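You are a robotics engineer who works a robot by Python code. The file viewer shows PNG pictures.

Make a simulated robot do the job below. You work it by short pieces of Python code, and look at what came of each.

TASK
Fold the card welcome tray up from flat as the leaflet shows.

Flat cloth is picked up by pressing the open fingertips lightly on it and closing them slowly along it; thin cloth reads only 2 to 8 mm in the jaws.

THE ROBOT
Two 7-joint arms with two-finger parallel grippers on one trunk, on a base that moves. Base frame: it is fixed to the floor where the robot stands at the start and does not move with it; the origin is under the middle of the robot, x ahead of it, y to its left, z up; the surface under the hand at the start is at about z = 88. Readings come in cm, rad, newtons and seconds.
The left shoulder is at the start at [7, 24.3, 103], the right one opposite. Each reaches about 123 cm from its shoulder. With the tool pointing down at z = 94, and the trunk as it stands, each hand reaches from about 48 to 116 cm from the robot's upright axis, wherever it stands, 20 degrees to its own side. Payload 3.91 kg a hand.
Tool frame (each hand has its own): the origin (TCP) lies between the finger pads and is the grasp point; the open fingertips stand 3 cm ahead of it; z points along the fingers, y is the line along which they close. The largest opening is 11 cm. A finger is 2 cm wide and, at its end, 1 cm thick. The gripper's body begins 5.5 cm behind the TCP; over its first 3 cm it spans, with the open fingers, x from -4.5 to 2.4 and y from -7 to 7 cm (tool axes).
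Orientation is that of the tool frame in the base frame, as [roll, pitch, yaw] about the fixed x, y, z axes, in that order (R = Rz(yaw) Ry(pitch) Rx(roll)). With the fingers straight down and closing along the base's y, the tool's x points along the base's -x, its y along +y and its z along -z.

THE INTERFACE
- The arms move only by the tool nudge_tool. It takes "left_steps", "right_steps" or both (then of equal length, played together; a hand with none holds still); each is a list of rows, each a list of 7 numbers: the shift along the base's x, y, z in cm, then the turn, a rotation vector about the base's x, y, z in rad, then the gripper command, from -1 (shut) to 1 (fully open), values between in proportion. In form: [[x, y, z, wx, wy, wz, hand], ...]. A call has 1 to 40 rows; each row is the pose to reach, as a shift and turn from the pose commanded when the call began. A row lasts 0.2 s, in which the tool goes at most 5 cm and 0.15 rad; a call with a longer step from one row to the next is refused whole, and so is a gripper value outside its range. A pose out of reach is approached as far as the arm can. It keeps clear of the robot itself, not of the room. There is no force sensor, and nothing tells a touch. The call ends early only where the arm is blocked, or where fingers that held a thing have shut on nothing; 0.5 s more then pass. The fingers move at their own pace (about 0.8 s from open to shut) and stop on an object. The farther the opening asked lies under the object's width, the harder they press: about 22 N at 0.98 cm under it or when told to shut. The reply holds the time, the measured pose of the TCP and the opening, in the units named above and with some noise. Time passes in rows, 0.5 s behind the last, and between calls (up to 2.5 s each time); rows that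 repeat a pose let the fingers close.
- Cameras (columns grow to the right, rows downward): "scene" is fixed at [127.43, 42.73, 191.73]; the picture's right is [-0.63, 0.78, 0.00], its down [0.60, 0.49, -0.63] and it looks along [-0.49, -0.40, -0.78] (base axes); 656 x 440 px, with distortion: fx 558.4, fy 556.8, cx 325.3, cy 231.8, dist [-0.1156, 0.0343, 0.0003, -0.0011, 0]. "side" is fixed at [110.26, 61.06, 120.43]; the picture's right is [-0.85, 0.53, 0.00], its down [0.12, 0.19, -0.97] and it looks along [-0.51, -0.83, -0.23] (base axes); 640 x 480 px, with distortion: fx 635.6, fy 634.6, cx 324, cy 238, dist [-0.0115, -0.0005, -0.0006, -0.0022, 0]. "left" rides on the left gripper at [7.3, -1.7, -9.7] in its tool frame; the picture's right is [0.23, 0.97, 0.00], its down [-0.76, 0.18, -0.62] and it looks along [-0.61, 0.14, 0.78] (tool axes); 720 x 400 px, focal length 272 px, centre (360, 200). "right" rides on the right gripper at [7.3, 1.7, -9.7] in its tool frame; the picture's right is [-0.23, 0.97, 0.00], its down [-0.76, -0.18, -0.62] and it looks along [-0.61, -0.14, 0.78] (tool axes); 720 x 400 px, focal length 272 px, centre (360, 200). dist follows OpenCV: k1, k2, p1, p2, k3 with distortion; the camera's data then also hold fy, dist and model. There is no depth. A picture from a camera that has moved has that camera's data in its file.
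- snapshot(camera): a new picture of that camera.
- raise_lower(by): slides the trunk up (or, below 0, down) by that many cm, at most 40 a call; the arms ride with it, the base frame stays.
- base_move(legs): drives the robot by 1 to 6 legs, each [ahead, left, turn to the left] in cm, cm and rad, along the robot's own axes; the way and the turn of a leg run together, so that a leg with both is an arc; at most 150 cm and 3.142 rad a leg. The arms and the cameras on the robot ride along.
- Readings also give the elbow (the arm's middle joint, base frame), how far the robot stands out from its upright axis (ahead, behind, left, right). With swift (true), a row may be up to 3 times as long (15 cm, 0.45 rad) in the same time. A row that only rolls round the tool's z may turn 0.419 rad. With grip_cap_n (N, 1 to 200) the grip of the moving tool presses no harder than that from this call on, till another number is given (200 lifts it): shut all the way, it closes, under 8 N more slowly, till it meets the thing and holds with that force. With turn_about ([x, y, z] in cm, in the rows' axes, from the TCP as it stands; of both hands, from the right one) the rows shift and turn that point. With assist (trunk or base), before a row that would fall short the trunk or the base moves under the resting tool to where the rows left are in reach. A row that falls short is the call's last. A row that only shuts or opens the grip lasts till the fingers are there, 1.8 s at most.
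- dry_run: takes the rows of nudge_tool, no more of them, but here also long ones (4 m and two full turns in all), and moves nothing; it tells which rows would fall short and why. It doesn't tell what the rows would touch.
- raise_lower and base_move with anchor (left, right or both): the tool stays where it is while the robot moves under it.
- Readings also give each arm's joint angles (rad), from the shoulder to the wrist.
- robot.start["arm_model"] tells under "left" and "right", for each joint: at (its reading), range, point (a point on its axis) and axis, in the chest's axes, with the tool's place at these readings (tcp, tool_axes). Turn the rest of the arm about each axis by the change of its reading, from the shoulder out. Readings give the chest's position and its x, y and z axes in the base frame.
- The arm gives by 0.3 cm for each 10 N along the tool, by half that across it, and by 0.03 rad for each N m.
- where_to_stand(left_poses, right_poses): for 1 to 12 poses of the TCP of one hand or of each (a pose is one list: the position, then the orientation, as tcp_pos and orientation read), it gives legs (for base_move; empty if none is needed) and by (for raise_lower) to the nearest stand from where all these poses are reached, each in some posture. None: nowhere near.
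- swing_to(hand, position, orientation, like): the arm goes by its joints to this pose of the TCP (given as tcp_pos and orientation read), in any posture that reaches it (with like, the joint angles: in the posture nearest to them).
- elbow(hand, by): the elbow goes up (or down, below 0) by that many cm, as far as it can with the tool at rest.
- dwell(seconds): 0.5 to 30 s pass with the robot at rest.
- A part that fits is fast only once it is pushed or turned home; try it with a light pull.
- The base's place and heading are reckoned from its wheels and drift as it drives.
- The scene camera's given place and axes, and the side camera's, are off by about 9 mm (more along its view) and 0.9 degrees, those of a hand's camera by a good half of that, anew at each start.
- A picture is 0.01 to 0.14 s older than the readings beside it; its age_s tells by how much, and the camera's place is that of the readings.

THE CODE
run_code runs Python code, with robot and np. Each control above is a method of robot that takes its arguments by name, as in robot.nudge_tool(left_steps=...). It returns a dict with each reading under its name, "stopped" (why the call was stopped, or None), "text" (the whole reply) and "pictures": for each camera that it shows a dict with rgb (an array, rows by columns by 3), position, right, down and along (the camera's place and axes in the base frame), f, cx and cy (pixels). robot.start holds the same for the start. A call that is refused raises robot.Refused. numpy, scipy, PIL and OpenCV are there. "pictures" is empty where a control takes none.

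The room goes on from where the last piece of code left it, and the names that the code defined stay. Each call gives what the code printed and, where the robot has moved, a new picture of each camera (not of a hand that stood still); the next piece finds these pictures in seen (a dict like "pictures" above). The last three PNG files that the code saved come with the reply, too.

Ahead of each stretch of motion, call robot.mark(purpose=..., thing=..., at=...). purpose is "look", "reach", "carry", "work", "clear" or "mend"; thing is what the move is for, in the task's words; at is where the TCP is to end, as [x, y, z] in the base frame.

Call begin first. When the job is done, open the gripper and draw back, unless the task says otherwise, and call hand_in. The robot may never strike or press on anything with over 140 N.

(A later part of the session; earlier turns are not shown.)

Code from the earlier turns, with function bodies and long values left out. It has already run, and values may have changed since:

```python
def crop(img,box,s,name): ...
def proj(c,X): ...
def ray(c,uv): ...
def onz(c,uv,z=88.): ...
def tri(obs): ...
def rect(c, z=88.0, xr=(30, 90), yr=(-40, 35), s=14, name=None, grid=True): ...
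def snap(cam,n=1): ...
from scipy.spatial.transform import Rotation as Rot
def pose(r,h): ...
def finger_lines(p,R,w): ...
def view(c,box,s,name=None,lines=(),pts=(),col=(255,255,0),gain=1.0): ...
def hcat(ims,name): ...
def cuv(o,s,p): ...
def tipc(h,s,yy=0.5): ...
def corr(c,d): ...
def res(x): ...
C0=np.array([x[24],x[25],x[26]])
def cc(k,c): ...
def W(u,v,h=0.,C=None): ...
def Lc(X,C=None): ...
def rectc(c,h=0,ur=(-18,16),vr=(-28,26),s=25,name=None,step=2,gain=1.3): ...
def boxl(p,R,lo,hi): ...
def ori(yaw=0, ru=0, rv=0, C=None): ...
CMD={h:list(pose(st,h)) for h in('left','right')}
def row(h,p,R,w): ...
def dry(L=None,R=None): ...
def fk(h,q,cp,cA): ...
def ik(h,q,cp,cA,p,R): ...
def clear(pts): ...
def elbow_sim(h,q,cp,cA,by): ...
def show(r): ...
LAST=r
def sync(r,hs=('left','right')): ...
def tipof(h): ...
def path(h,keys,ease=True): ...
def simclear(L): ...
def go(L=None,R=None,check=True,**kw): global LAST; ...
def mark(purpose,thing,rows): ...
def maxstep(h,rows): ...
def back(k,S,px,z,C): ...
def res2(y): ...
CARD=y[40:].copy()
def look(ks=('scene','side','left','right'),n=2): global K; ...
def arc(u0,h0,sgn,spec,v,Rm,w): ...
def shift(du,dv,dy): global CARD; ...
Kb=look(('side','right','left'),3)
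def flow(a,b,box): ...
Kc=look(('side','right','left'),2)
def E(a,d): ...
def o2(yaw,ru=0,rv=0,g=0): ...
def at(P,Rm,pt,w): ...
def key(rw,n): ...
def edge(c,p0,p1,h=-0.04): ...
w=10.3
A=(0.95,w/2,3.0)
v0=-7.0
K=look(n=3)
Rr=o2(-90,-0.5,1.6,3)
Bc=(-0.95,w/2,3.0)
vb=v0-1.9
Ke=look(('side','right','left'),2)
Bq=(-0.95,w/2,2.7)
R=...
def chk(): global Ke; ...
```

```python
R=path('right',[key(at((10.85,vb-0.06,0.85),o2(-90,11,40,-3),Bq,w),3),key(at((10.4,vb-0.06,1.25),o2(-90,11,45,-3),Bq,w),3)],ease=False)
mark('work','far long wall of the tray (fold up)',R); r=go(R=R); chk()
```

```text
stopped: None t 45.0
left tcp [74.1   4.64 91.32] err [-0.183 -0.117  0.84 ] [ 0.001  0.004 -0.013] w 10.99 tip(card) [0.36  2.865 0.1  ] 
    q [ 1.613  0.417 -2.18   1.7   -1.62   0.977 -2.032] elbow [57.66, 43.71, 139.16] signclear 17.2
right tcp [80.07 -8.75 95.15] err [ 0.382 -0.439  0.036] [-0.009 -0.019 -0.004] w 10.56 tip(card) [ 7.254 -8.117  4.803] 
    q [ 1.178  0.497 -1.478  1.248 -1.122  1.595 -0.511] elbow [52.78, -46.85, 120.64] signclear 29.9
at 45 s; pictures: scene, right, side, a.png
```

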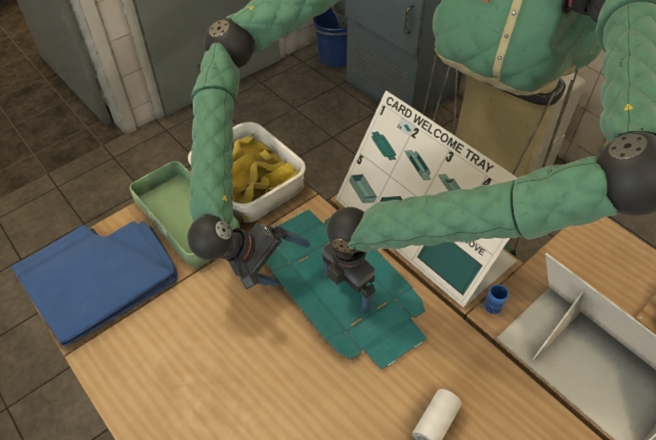

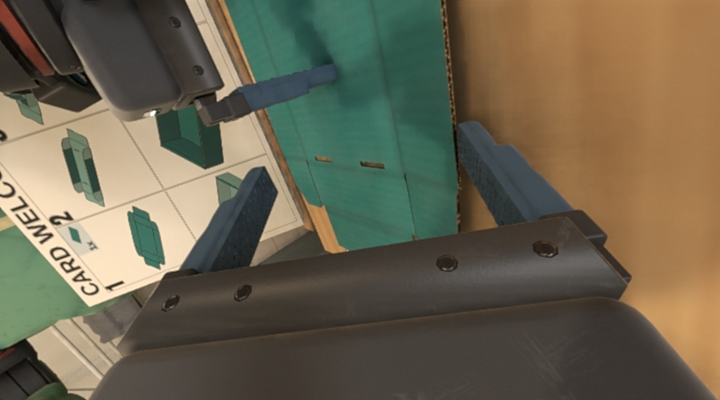

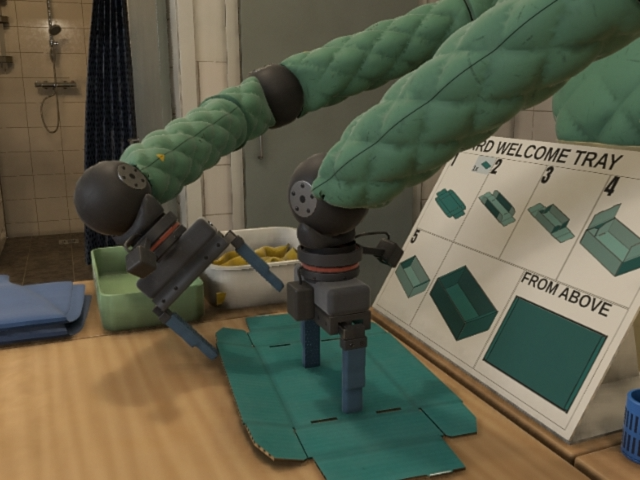

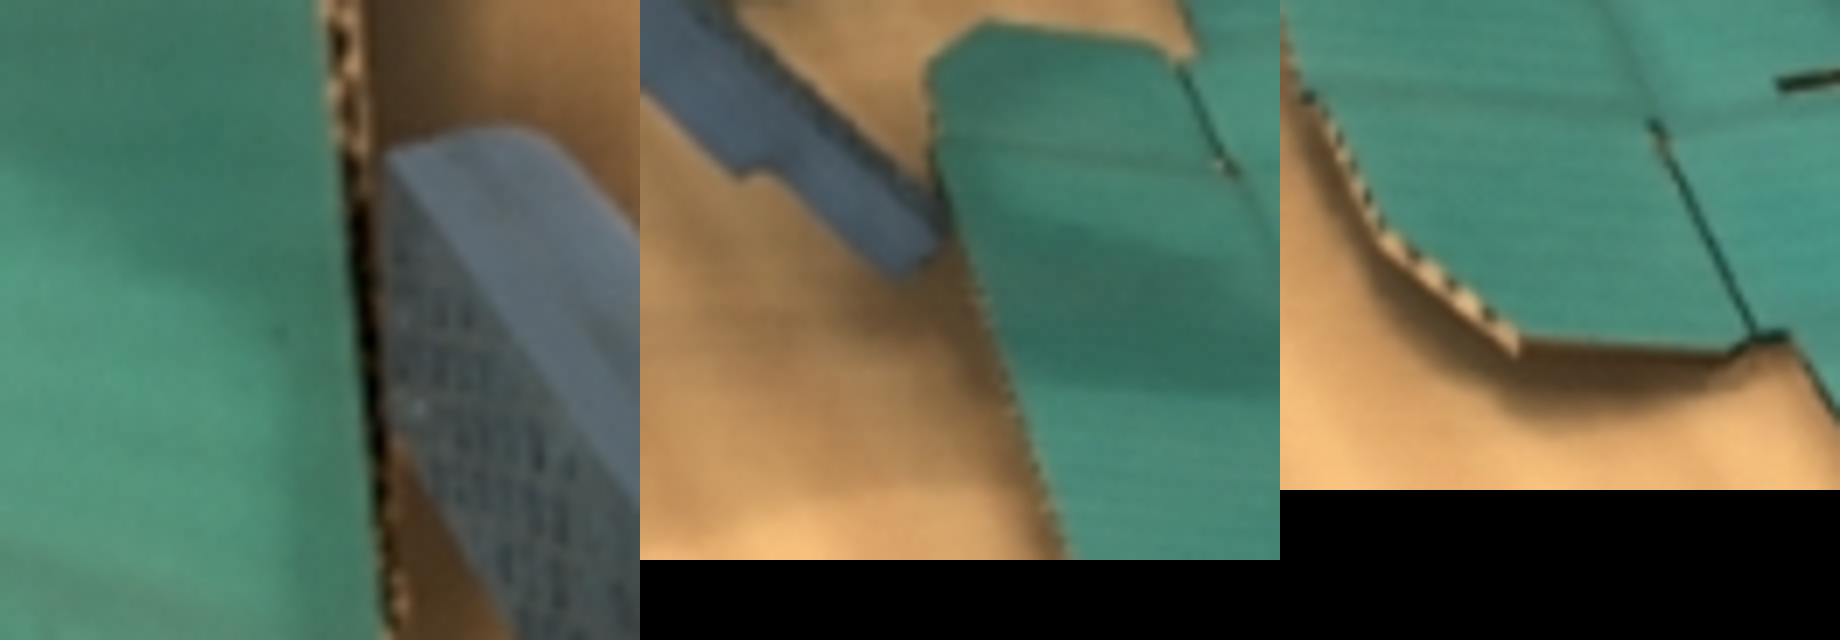

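```python
es=np.array([edge(Ke['side'],(-10.8,v),(-13.3,v)) for v in (-5,-2,1,5,9)]); print(es)
sl,ic=np.polyfit(es[:,1],es[:,0],1); shift(ic+11.92,0,-sl); print(CARD, Lc(CMD['right'][0]+CMD['right'][1]@Bq))
Lb=Lc(CMD['right'][0]+CMD['right'][1]@Bq)
HU=6.68
def pol(a,rr,v,s=1): return (s*(HU+rr*np.cos(np.radians(a))),v,-0.1+rr*np.sin(np.radians(a)))
R=path('right',[key(at(pol(30,5.0,Lb[1]),o2(-90,11,45,-2),Bq,w),4),key(at(pol(50,4.5,-9.1),o2(-90,13,36,-1),Bq,w),4),key(at(pol(75,4.2,-9.2),o2(-90,17,15,0),Bq,w),4),key(at(pol(100,4.1,-9.3),o2(-90,20,3,0),Bq,w),3),key(at(pol(120,4.1,-9.3),o2(-90,20,0,0),Bq,w),3)])
print(maxstep('right',R),np.hypot(Lb[0]-HU,Lb[2]+.1))
```

```text
[[-12.471  -5.   ]
 [-12.37   -2.   ]
 [-12.295   1.   ]
 [-12.182   5.   ]
 [-12.056   9.   ]]
[72.689  2.03  -0.261] [11.057 -8.642  1.25 ]
(np.float64(0.9874207635166106), 0.10543458750865481) 4.580822088438816
at 45 s; pictures: none, as the robot has not moved
```

```python
mark('work','far long wall of the tray (fold up)',R); r=go(R=R)
```

```text
stopped: None t 48.8
left tcp [74.09  4.64 91.32] err [-0.193 -0.117  0.84 ] [ 0.001  0.003 -0.013] w 10.99 tip(card) [0.671 2.884 0.1  ] 
    q [ 1.611  0.415 -2.178  1.693 -1.616  0.977 -2.039] elbow [57.85, 43.21, 138.86] signclear 17.2
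right tcp [69.86 -6.94 94.73] err [ 0.079 -0.089  0.197] [-0.003 -0.008  0.006] w 10.35 tip(card) [-0.401 -8.373  3.69 ] 
    q [ 1.182  0.731 -1.59   1.906 -1.916  1.058 -0.117] elbow [46.74, -57.43, 122.8] signclear 25.5
at 49 s; pictures: scene, right, side
```

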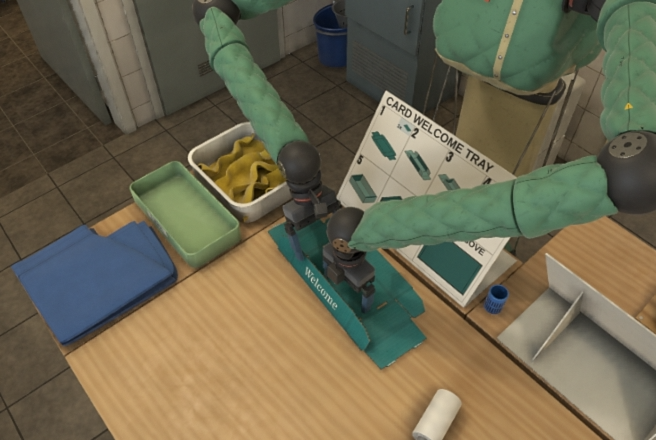

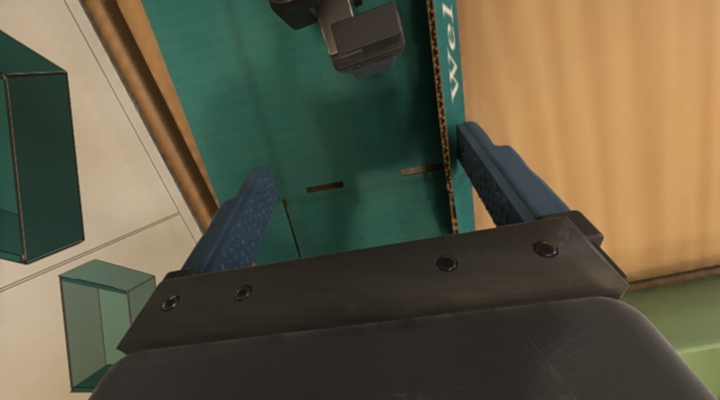

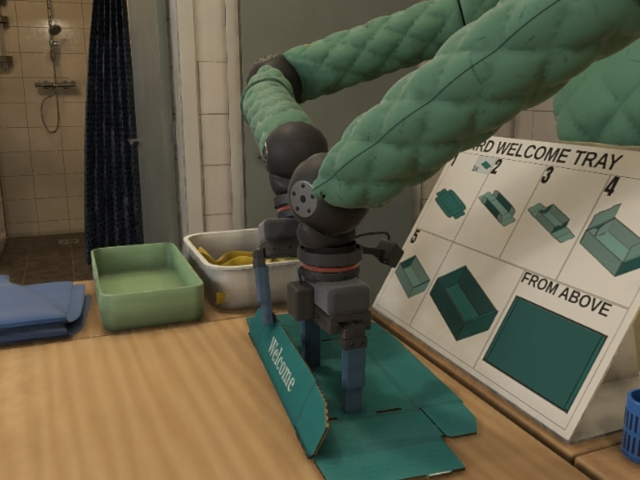

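```python
def model(a):
    """a: dict of angles (deg): F,N long walls; eFL.. ears; L=(wall,rim1,rim2), R likewise. returns polygons in card coords"""
    P={}; hz=-0.08
    P['floor']=[(6.68,10.8,0),(6.68,-10.8,0),(-6.68,-10.8,0),(-6.68,10.8,0)]
    for n,s in(('F',1),('N',-1)):
        t=np.radians(a.get(n,0)); e=np.array([s*np.cos(t),0,np.sin(t)]); nn=np.array([-s*np.sin(t),0,np.cos(t)]); o=np.array([s*6.68,0,hz]); V=np.array([0,1.,0])
        P[n]=[o+10.47*V,o+10.47*V+5.22*e,o-10.47*V+5.22*e,o-10.47*V]
        for m,q in(('L',1),('R',-1)):
            b=np.radians(a.get('e'+n+m,0)); d=q*V*np.cos(b)+nn*np.sin(b); oo=o+q*10.47*V
            P['e'+n+m]=[oo+x*d+y*e for x,y in[(0,.25),(5.7,.25),(6.2,.7),(6.2,3.44),(3.75,4.77),(0,5.0)]]
    for m,q in(('L',1),('R',-1)):
        an=np.radians(np.cumsum(a.get(m,(0,0,0)))); o=np.array([0,q*10.8,hz]); U=np.array([1.,0,0])
        for i,(l,w0,w1) in enumerate([(5.3,6.75,6.75),(0.65,6.35,6.35),(5.05,6.35,6.03)]):
            d=np.array([0,q*np.cos(an[i]),np.sin(an[i])]); P[m+str(i)]=[o+w0*U,o+l*d+w1*U,o+l*d-w1*U,o-w0*U]; o=o+l*d
        for s in(1,-1): P['s'+m+str(s)]=[(s*2.13,q*9.93,0),(s*4.9,q*9.93,0),(s*4.9,q*10.38,0),(s*2.13,q*10.38,0)]
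    return P
def mlines(a,only=None):
    L=[]
    for k,p in model(a).items():
        if only and k not in only: continue
        p=[W(*q) for q in p]; L+=[(p[i],p[(i+1)%len(p)]) for i in range(len(p))]
    return L
K120=look(n=2)
R=path('right',[key(at(pol(98,4.3,-9.3),o2(-90,20,0,0),Bq,w),3),key(at(pol(76,4.5,-9.3),o2(-90,20,0,0),Bq,w),3)])
mark('clear','far long wall of the tray (ease off)',R); r=go(R=R)
look(n=2)
hcat([view(K120['side'],(230,300,400,480),5,lines=mlines({'F':119}),gain=1.5),view(K['side'],(200,300,400,480),5,lines=mlines({'F':90}),gain=1.5)],'a.png');
```

```text
stopped: None t 50.6
left tcp [74.1   4.63 91.32] err [-0.183 -0.127  0.84 ] [ 0.001  0.003 -0.011] w 10.99 tip(card) [0.683 2.877 0.1  ] 
    q [ 1.611  0.415 -2.178  1.695 -1.618  0.977 -2.035] elbow [57.84, 43.34, 139.13] signclear 17.2
right tcp [72.81 -7.65 95.44] err [-0.003  0.01   0.092] [-0.001  0.002  0.001] w 10.32 tip(card) [ 2.608 -8.298  4.4  ] 
    q [ 1.192  0.724 -1.571  1.848 -1.861  1.063 -0.176] elbow [47.0, -57.39, 123.37] signclear 28.1
at 51 s; pictures: scene, right, side, a.png
```

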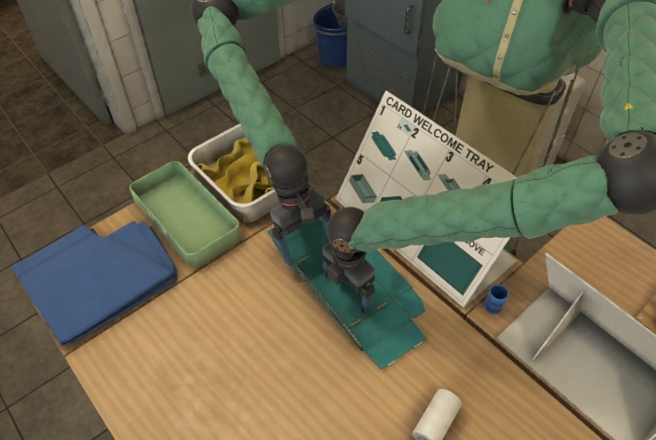

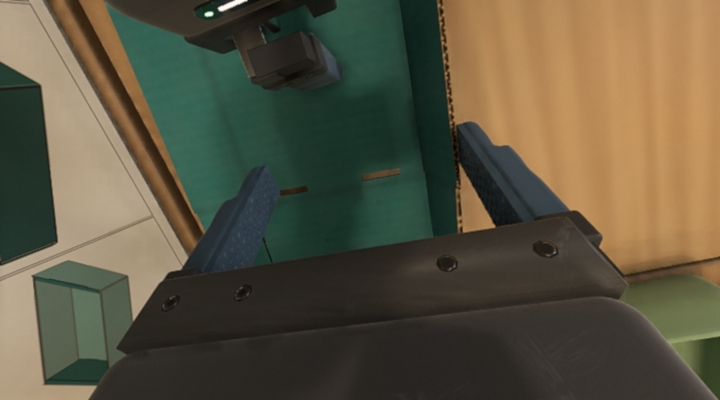

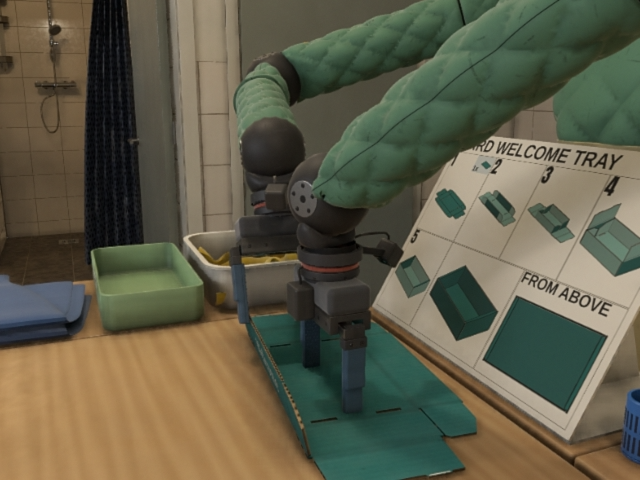

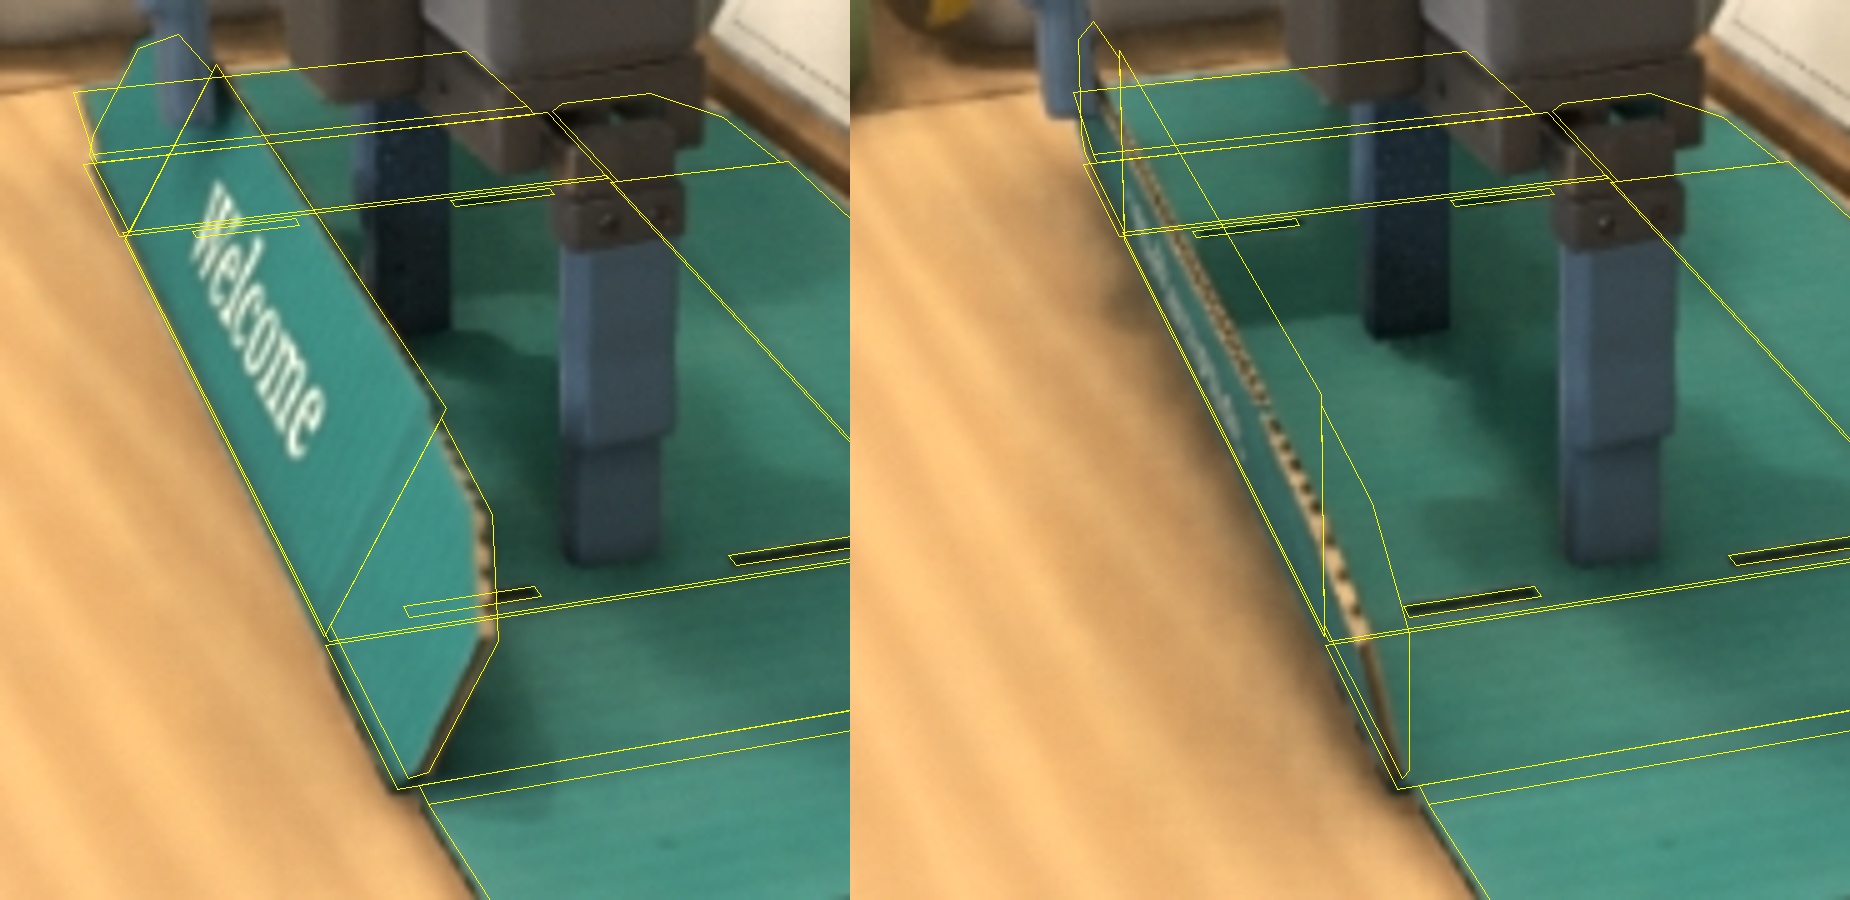

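```python
hcat([view(K['right'],(400,60,500,220),6,gain=1.8,lines=mlines({'F':78},['F','eFR'])),view(K['side'],(220,290,290,350),10,gain=1.5),view(K['side'],(270,370,330,470),9,gain=1.5,lines=mlines({'F':78},['F','eFL']))],'a.png');
```

```text
at 51 s; pictures: a.png
```

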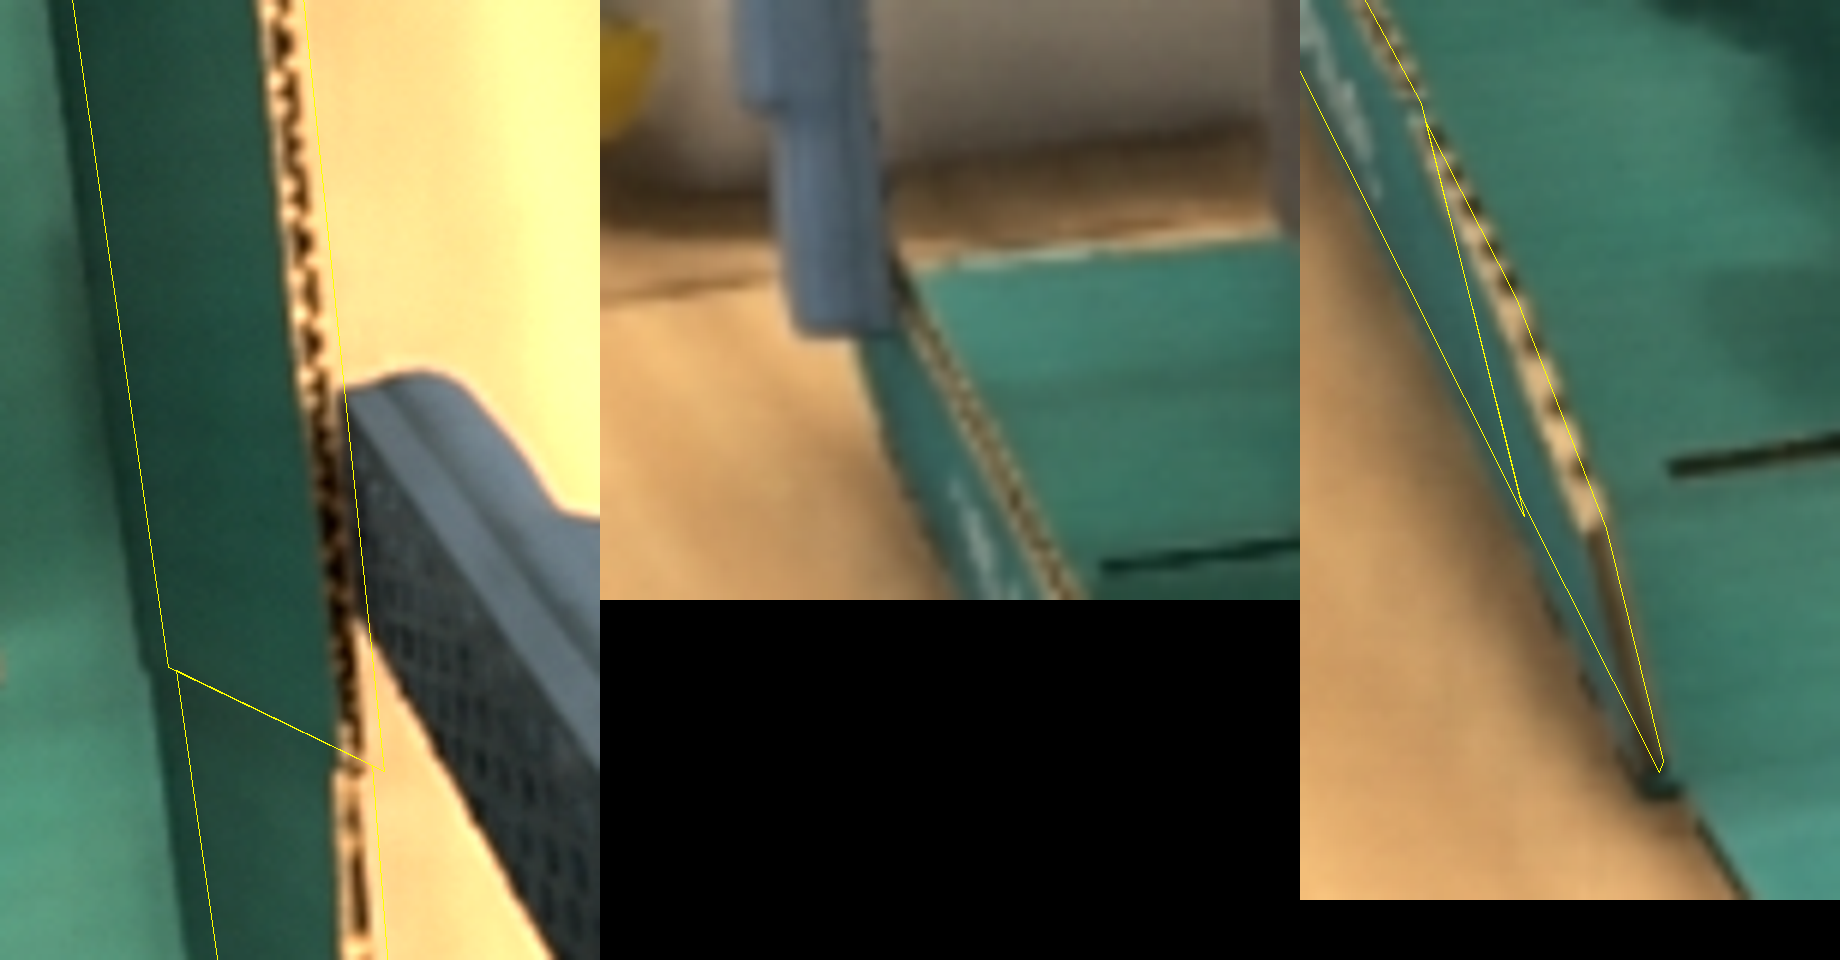

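```python
Rr=o2(-90,20,0,0)
R=path('right',[key(at(pol(110,4.2,-9.3),Rr,Bq,w),3),key(at(pol(137.5,4.1,-9.2),Rr,Bc,w),4),key(at(pol(112,4.2,-9.2),Rr,Bc,w),4),key(at(pol(78,4.8,-9.2),Rr,Bc,w),3),key(at((7.9,-9.2,5.8),Rr,Bc,w),2)])
mark('work','far long wall of the tray (set the crease)',R); r=go(R=R)
look(n=2)
hcat([view(K['side'],(230,300,400,480),5,lines=mlines({'F':90}),gain=1.5),rectc(K['scene'],ur=(-20,0),vr=(-28,4),s=30)],'a.png');
```

```text
stopped: None t 54.1
left tcp [74.12  4.62 91.32] err [-0.163 -0.137  0.84 ] [-0.     0.001 -0.01 ] w 11.0 tip(card) [0.711 2.87  0.1  ] 
    q [ 1.611  0.415 -2.178  1.695 -1.618  0.976 -2.033] elbow [57.76, 43.13, 139.03] signclear 17.2
right tcp [72.95 -7.82 97.23] err [ 0.01  -0.123  0.066] [-0.001  0.002  0.001] w 10.29 tip(card) [ 2.787 -8.427  6.19 ] 
    q [ 1.211  0.73  -1.562  1.861 -1.843  1.082 -0.175] elbow [47.23, -58.07, 123.93] signclear 28.4
at 54 s; pictures: scene, right, side, a.png
```

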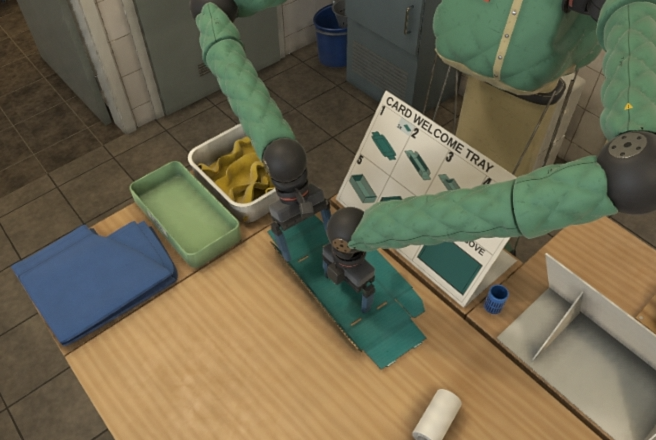

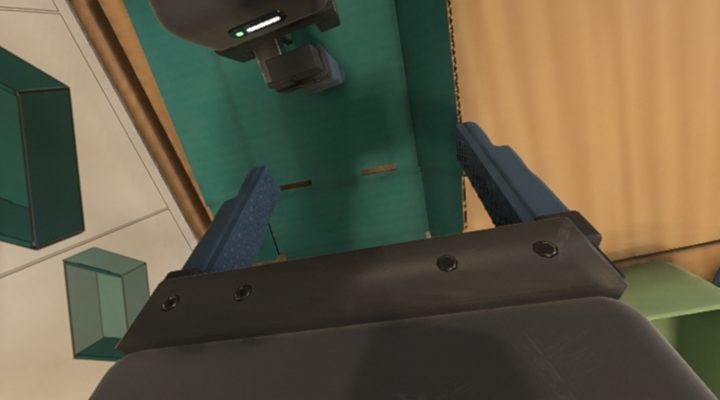

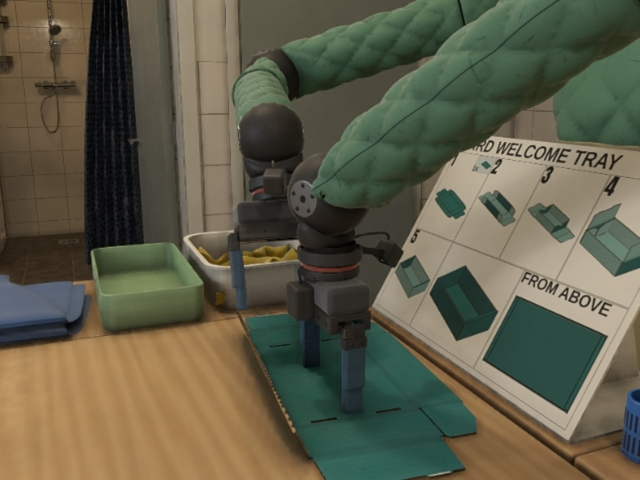

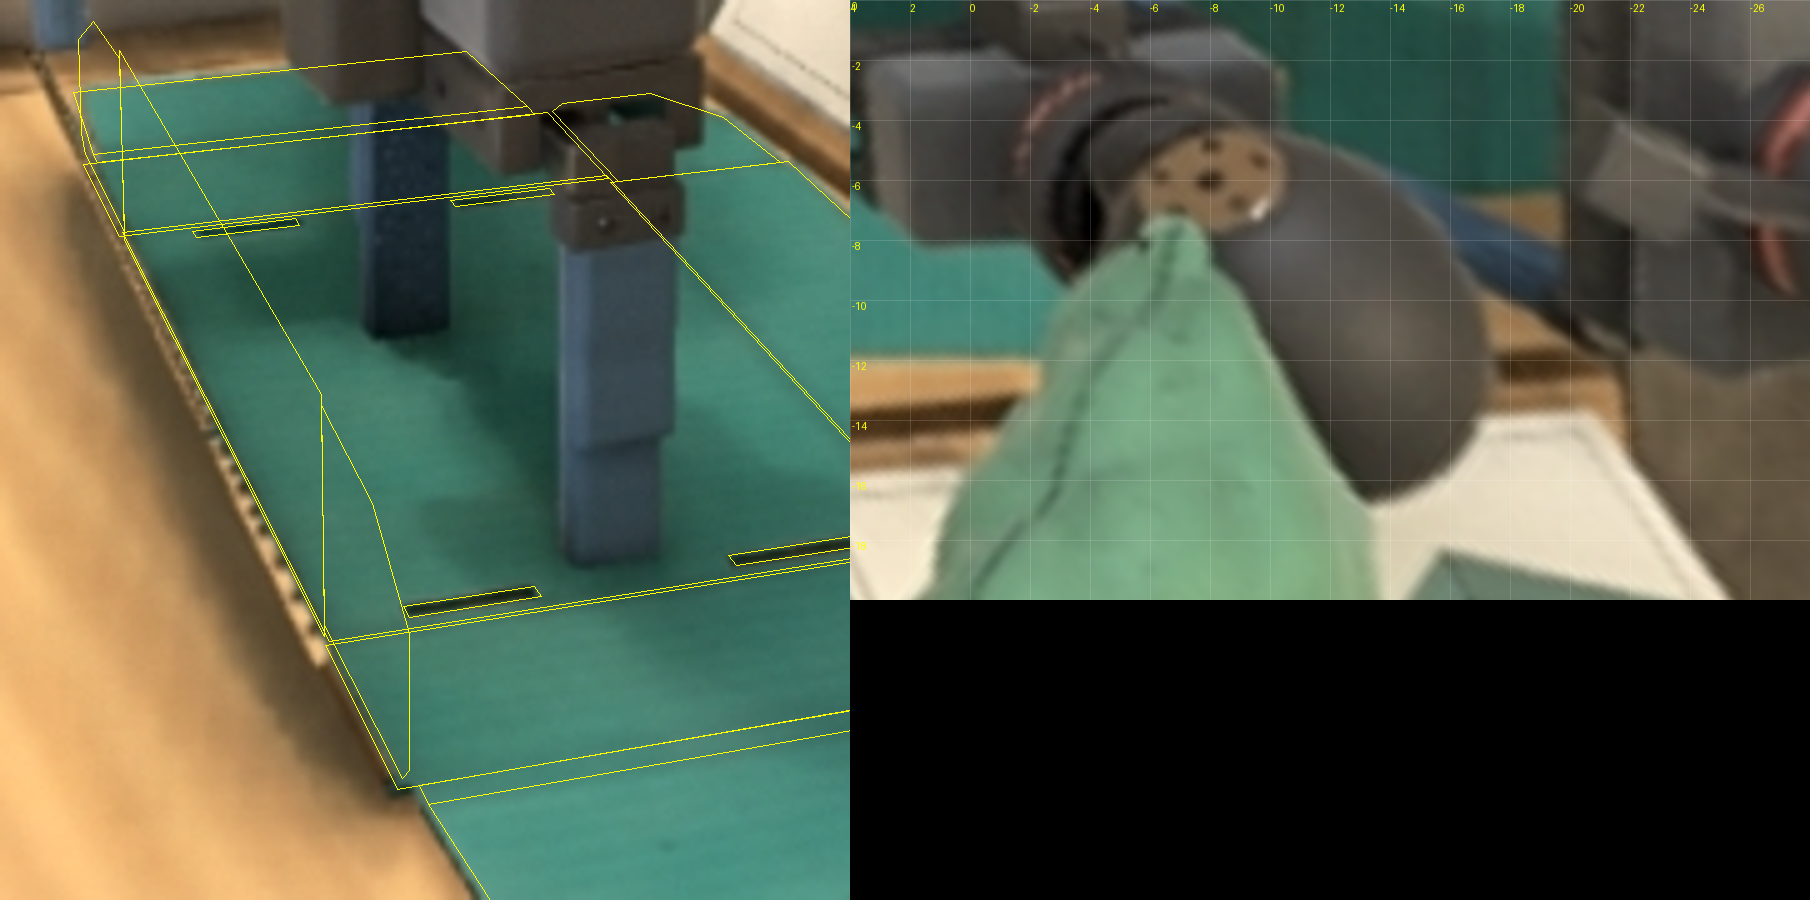

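```python
hcat([view(K['side'],(230,300,330,470),6,lines=mlines({'F':64},['F','eFL','eFR']),gain=1.5),view(K['left'],(0,0,720,300),1.8,lines=mlines({'F':64}),gain=1.5)],'a.png')
CS=CARD.copy(); cp=np.array(LAST['chest position']);cA=LAST['chest axes']
for C in [(80,2.5,0),(80,2.5,0.15),(79,6,0.1),(80,6,0.2),(84,2,0.2),(86,2,0.0),(82,4,0.35)]:
    CARD=np.array(C); out=[]
    q=LAST['left_joint angles']
    for p,Rm,_ in [at((0,3,0),o2(0),(0,0,3),0),at((0,22,0),o2(0),(0,5.15,3),0),at((0,22,1),o2(0,-35),(0,5.15,3),0)]:
        q,pts=ik('left',q,cp,cA,p,Rm); out+=[q[6],clear(pts)]
    q=LAST['right_joint angles']
    for p,Rm,_ in [at((-12,-8,0),o2(-90,10,-35),(0,-5.15,3),0),at((0,-22,0),o2(0),(0,-5.15,3),0),at((0,-22,1),o2(0,35),(0,-5.15,3),0)]:
        q,pts=ik('right',q,cp,cA,p,Rm); out+=[q[6],q[5]]
    print(C,np.array(out),W(0,22)[:2],W(0,-22)[:2],W(-6,-22)[:2],Lc(W(-12,14),C0)[:2])
CARD=CS
```

```text
(80, 2.5, 0) [-2.018 17.083 -2.16  12.753 -2.727  6.508 -0.034  1.111 -2.102  1.078 -2.598  0.817] [80.  24.5] [ 80.  -19.5] [ 74.  -19.5] [-4.51  15.948]
(80, 2.5, 0.15) [-1.858 17.023 -1.955 11.906 -2.483  5.262 -0.228  0.978 -2.301  1.083 -2.814  0.945] [76.712 24.253] [ 83.288 -19.253] [ 77.355 -20.15 ] [-6.149 13.724]
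(79, 6, 0.1) [-1.919 15.652 -2.049 10.983 -2.63   4.961 -0.115  1.066 -2.179  1.078 -2.679  0.87 ] [76.804 27.89 ] [ 81.196 -15.89 ] [ 75.226 -16.489] [-7.159 17.8  ]
(80, 6, 0.2) [-1.834 15.771 -1.932 10.739 -2.471  4.365 -0.261  0.968 -2.333  1.09  -2.832  0.972] [75.629 27.561] [ 84.371 -15.561] [ 78.49  -16.753] [-7.15 16.39]
(84, 2, 0.2) [-1.892 17.621 -1.963 13.172 -2.444  6.162 -0.362  0.892 -2.457  1.116 -2.936  1.054] [79.629 23.561] [ 88.371 -19.561] [ 82.49  -20.753] [-2.59  13.043]
(86, 2, 0.0) [-2.152 17.792 -2.281 14.591 -2.797  7.87  -0.114  1.038 -2.231  1.115 -2.69   0.906] [86. 24.] [ 86. -20.] [ 80. -20.] [ 1.496 16.364]
(82, 4, 0.35) [-1.701 16.742 -1.737 11.269 -2.123  4.122 -0.543  0.813 -2.591  1.122 -2.993  1.35 ] [74.456 24.666] [ 89.544 -16.666] [ 83.908 -18.724] [-6.034 12.211]
at 54 s; pictures: a.png
```

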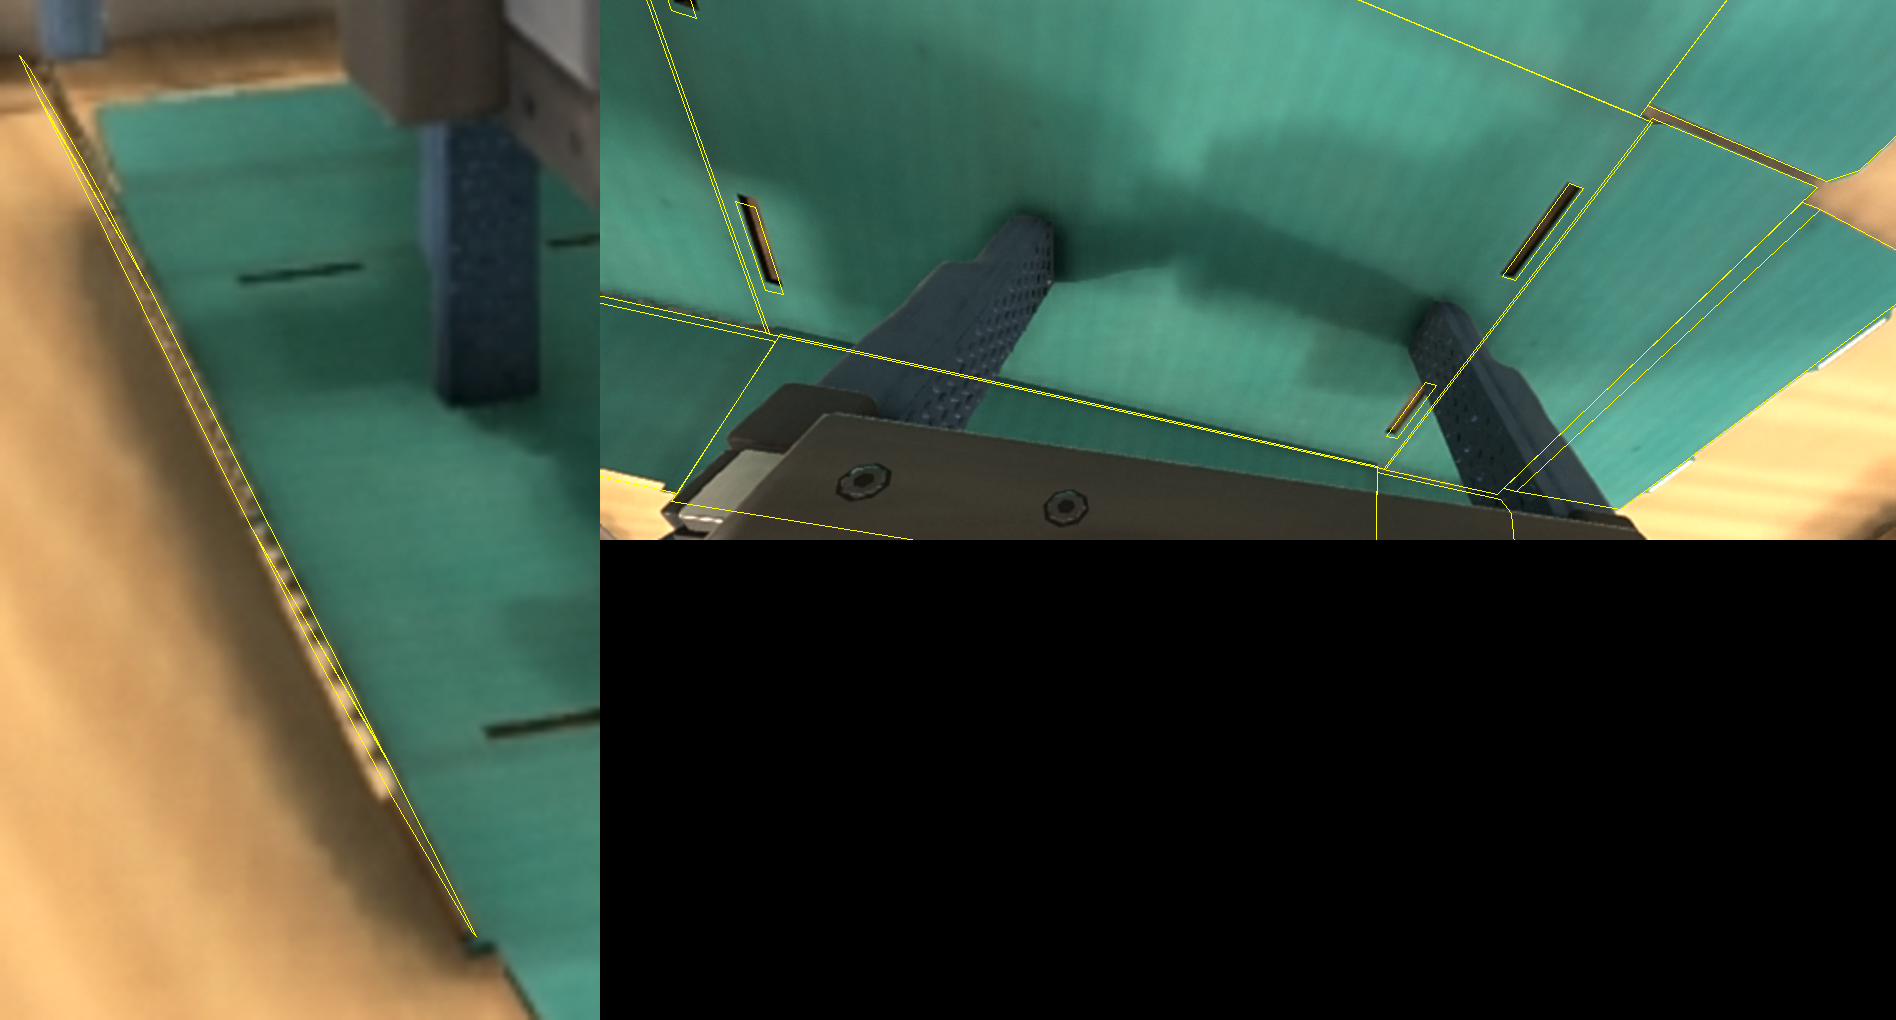

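```python
T=(0,0,3.)
Rg=o2(-90,20,27,0)
R=path('right',[key(at(pol(63,6.9,-8.3),Rg,T,2.6),7),key(at(pol(63,2.8,-8.0),Rg,T,2.6),4),key(at(pol(63,2.8,-8.0),Rg,T,0),1)])
print(maxstep('right',R),[np.round(Lc(p+Rm@[-1,ww/2+0.5,3]),1) for p,Rm,ww in R[:8]])
```

```text
(np.float64(1.779557612758117), 0.10029282669623389) [array([ 8.6, -9.2,  5.6]), array([ 9. , -9.2,  5.3]), array([ 9.5, -9.2,  5. ]), array([10.1, -9.2,  4.8]), array([10.7, -9.2,  4.8]), array([11.1, -9.2,  4.9]), array([11.3, -9.2,  4.9]), array([11. , -9.2,  4.3])]
at 54 s; pictures: none, as the robot has not moved
```

```python
mark('reach','far long wall of the tray (pinch it)',R); r=go(R=R,grip_cap_n=12)
assert 0.02<r['right_gripper_width']<0.5
CA=CARD.copy(); CB=np.array([82,2.5,-0.05]); tl=Lc(tipof('left'))
L=path('left',[(W(tl[0]-0.1,tl[1]-0.1,0.7),CMD['left'][1],11,3)]); R=[tuple(CMD['right'])]*3
g0=np.degrees(Rot.from_matrix(CMD['left'][1]@o2(0).T).as_rotvec()[2]); N=10
for i in range(1,N+1):
    s=0.5-0.5*np.cos(np.pi*i/N); CARD=CA+(CB-CA)*s
    R.append(at(pol(63,2.8,-8.0),o2(-90,20,27,0),T,0)); L.append(at(((tl[0]-0.1)*(1-s),3,0.7),o2(0,g=g0*(1-s)),T,11))
mark('carry','card welcome tray (slide it clear of the leaflet)',R); r=go(L,R)
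look(n=2)
hcat([rectc(K['left'],ur=(-14,10),vr=(-24,24),s=30,step=1)],'a.png');view(K['side'],(130,290,450,480),5,'b.png',lines=mlines({'F':63}),gain=1.5);
```

```text
stopped: None t 59.0
left tcp [74.16  4.61 91.32] err [-0.123 -0.147  0.84 ] [ 0.002  0.001 -0.007] w 11.0 tip(card) [0.752 2.876 0.1  ] 
    q [ 1.611  0.415 -2.18   1.695 -1.62   0.976 -2.028] elbow [57.72, 43.3, 139.11] signclear 17.1
right tcp [79.25 -9.07 93.18] err [-0.031  0.001  0.053] [0.001 0.008 0.   ] w 0.23 tip(card) [ 7.902 -8.011  2.457] 
    q [ 1.154  0.602 -1.482  1.44  -1.307  1.292 -0.515] elbow [49.73, -51.71, 120.35] signclear 32.6
stopped: None t 62.4
left tcp [82.1   5.49 92.09] err [-0.05  -0.006  0.17 ] [-0.001  0.002 -0.003] w 11.0 tip(card) [-0.056  2.986  0.87 ] 
    q [ 1.593  0.387 -2.14   1.513 -1.518  1.007 -2.089] elbow [58.3, 41.82, 138.2] signclear 18.2
right tcp [90.79 -6.95 93.14] err [0.022 0.026 0.013] [ 0.001  0.003 -0.004] w 0.28 tip(card) [ 7.967 -7.966  2.414] 
    q [ 1.223  0.358 -1.485  0.976 -1.258  1.499 -0.887] elbow [56.06, -39.73, 121.76] signclear 26.2
at 62 s; pictures: scene, right, left, side, a.png, b.png
```

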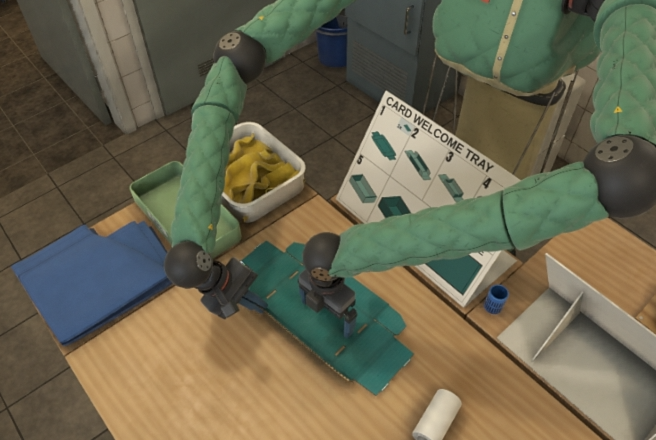

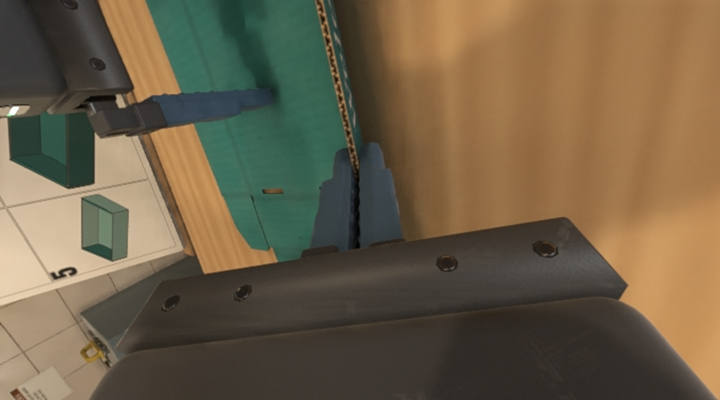

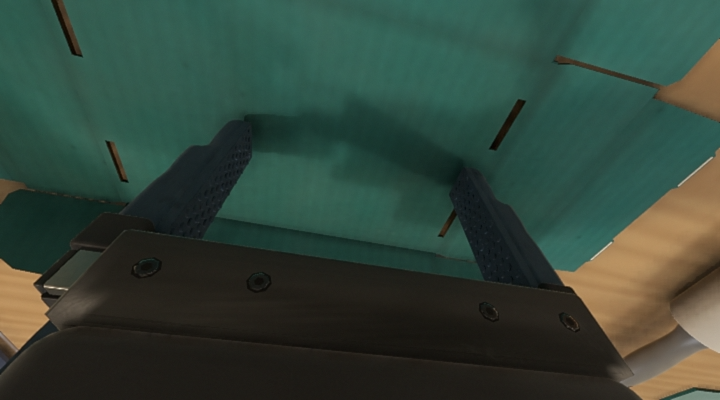

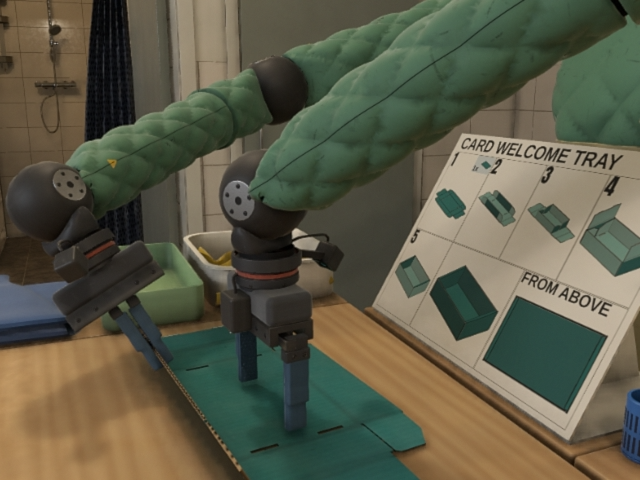

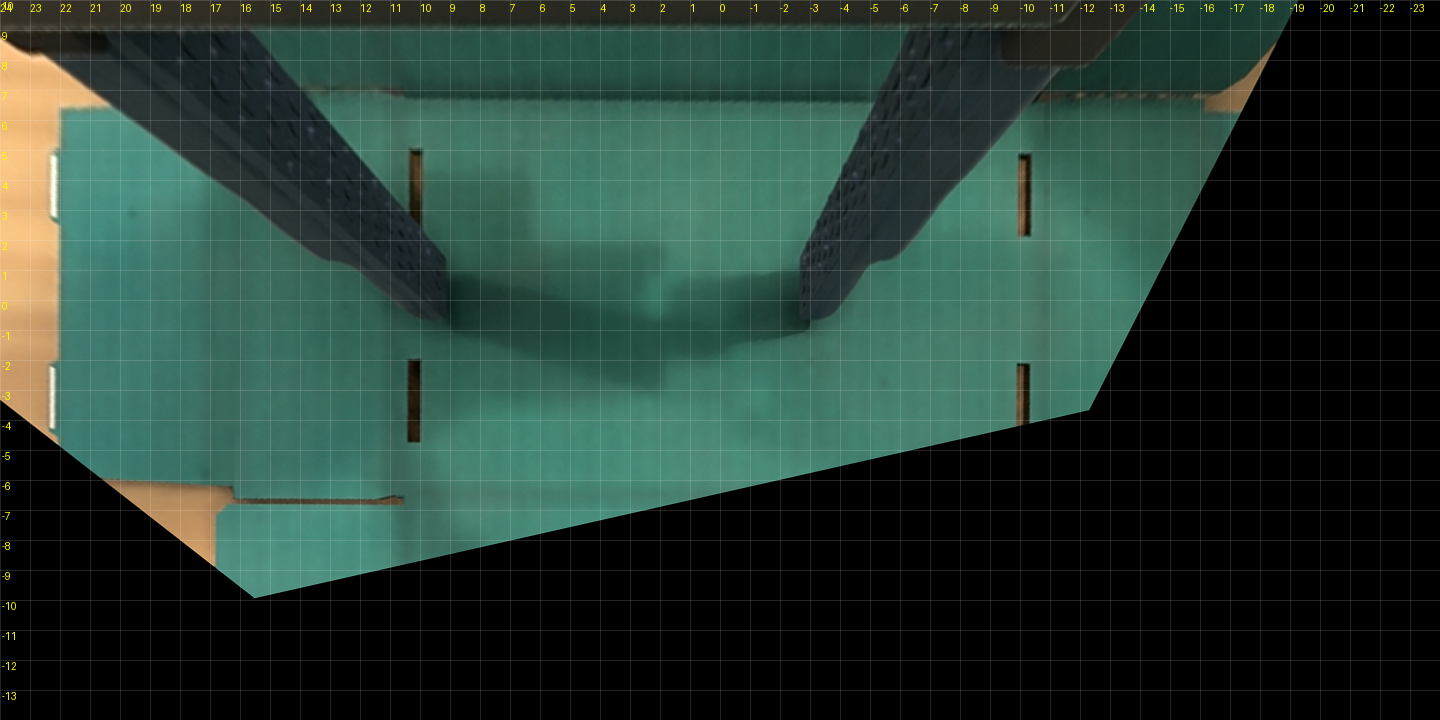

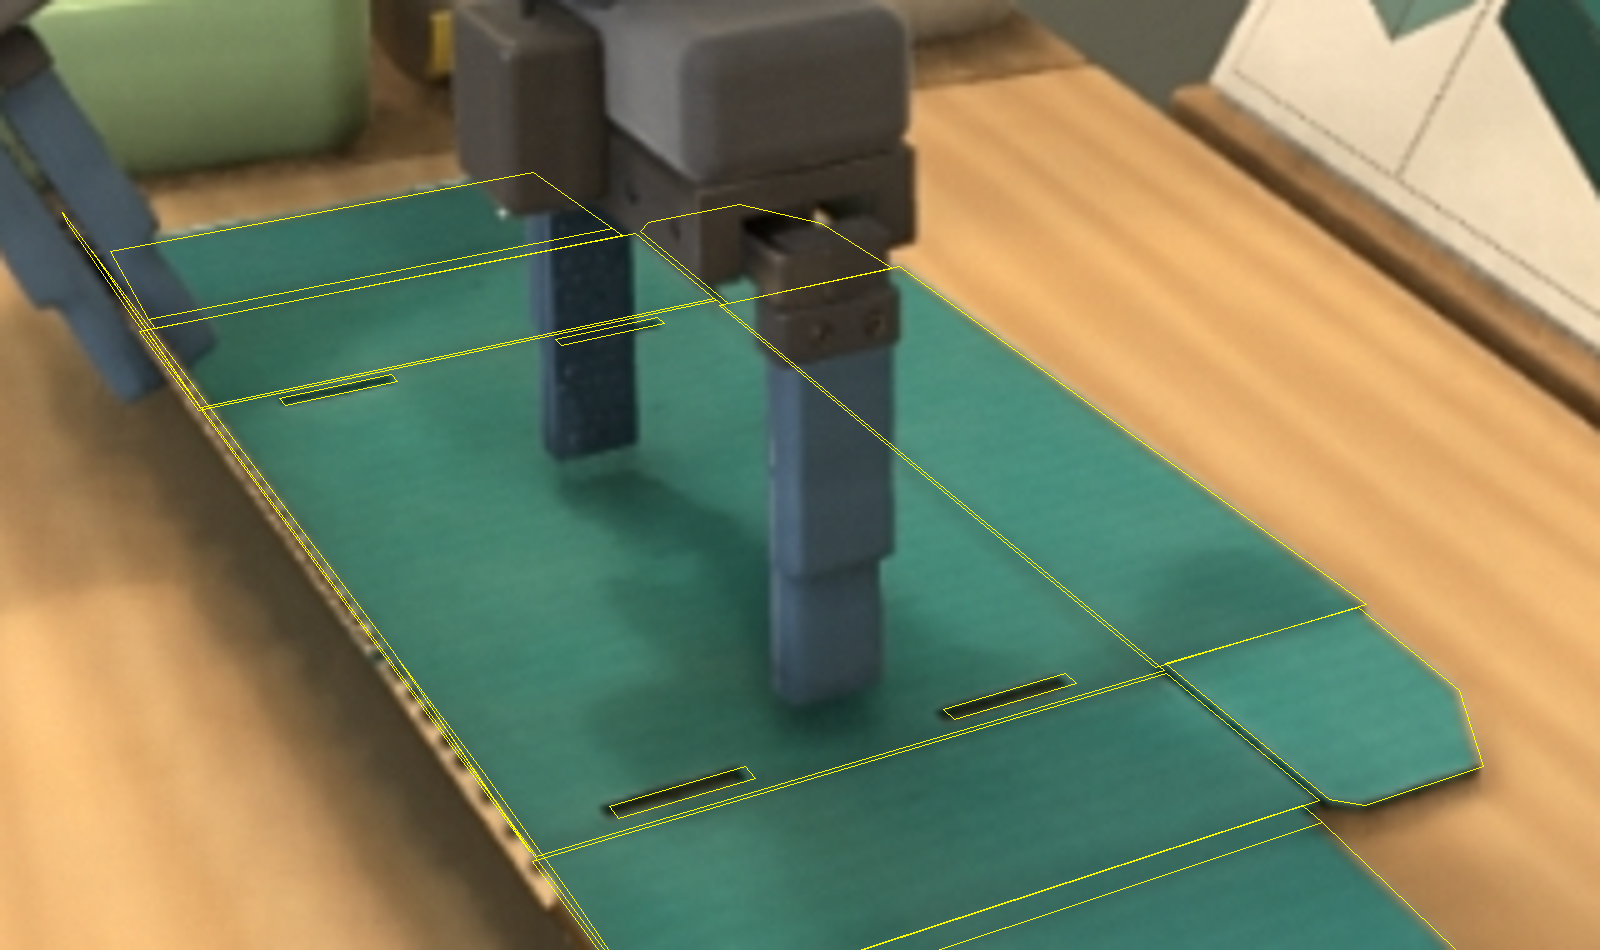

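```python
shift(0.08,0.04,-0.007)
L=path('left',[key(at((0.05,3,-0.75),o2(0),T,11),3)])
Rr=o2(-90,20,0,0)
R=[tuple(CMD['right'])]*2+path('right',[key(at(pol(58,3.0,-9.0),o2(-90,20,27,0),(-0.95,1,3),2),2),key(at(pol(66,3.6,-9.2),o2(-90,20,17,0),(-0.95,3,3),6),3),key(at(pol(95,4.1,-9.2),o2(-90,20,3,0),Bc,w),4),key(at(pol(128,4.2,-9.2),Rr,Bc,w),3),key(at(pol(152,4.2,-9.2),Rr,Bc,w),4)])
print(maxstep('right',R))
mark('work','far long wall of the tray (set the crease)',R); r=go(L,R,grip_cap_n=200)
look(n=2); view(K['side'],(130,290,450,480),5,'b.png',lines=mlines({'F':154},['F','eFL','eFR','N']),gain=1.5);
```

```text
(np.float64(1.3143203183514858), 0.07200792985839757)
stopped: None t 66.5
left tcp [82.23  5.48 91.22] err [-0.073 -0.048  0.75 ] [0.001 0.004 0.004] w 10.97 tip(card) [-0.032  2.949  0.   ] 
    q [ 1.578  0.379 -2.138  1.489 -1.515  1.007 -2.103] elbow [58.3, 41.43, 137.54] signclear 17.9
right tcp [79.57 -6.72 93.79] err [ 0.195 -0.062  0.554] [ 0.002 -0.026 -0.005] w 10.43 tip(card) [-1.902 -8.35   2.755] 
    q [ 1.208  0.634 -1.567  1.639 -1.731  1.059 -0.534] elbow [49.66, -53.67, 123.03] signclear 32.5
at 67 s; pictures: scene, right, left, side, b.png
```

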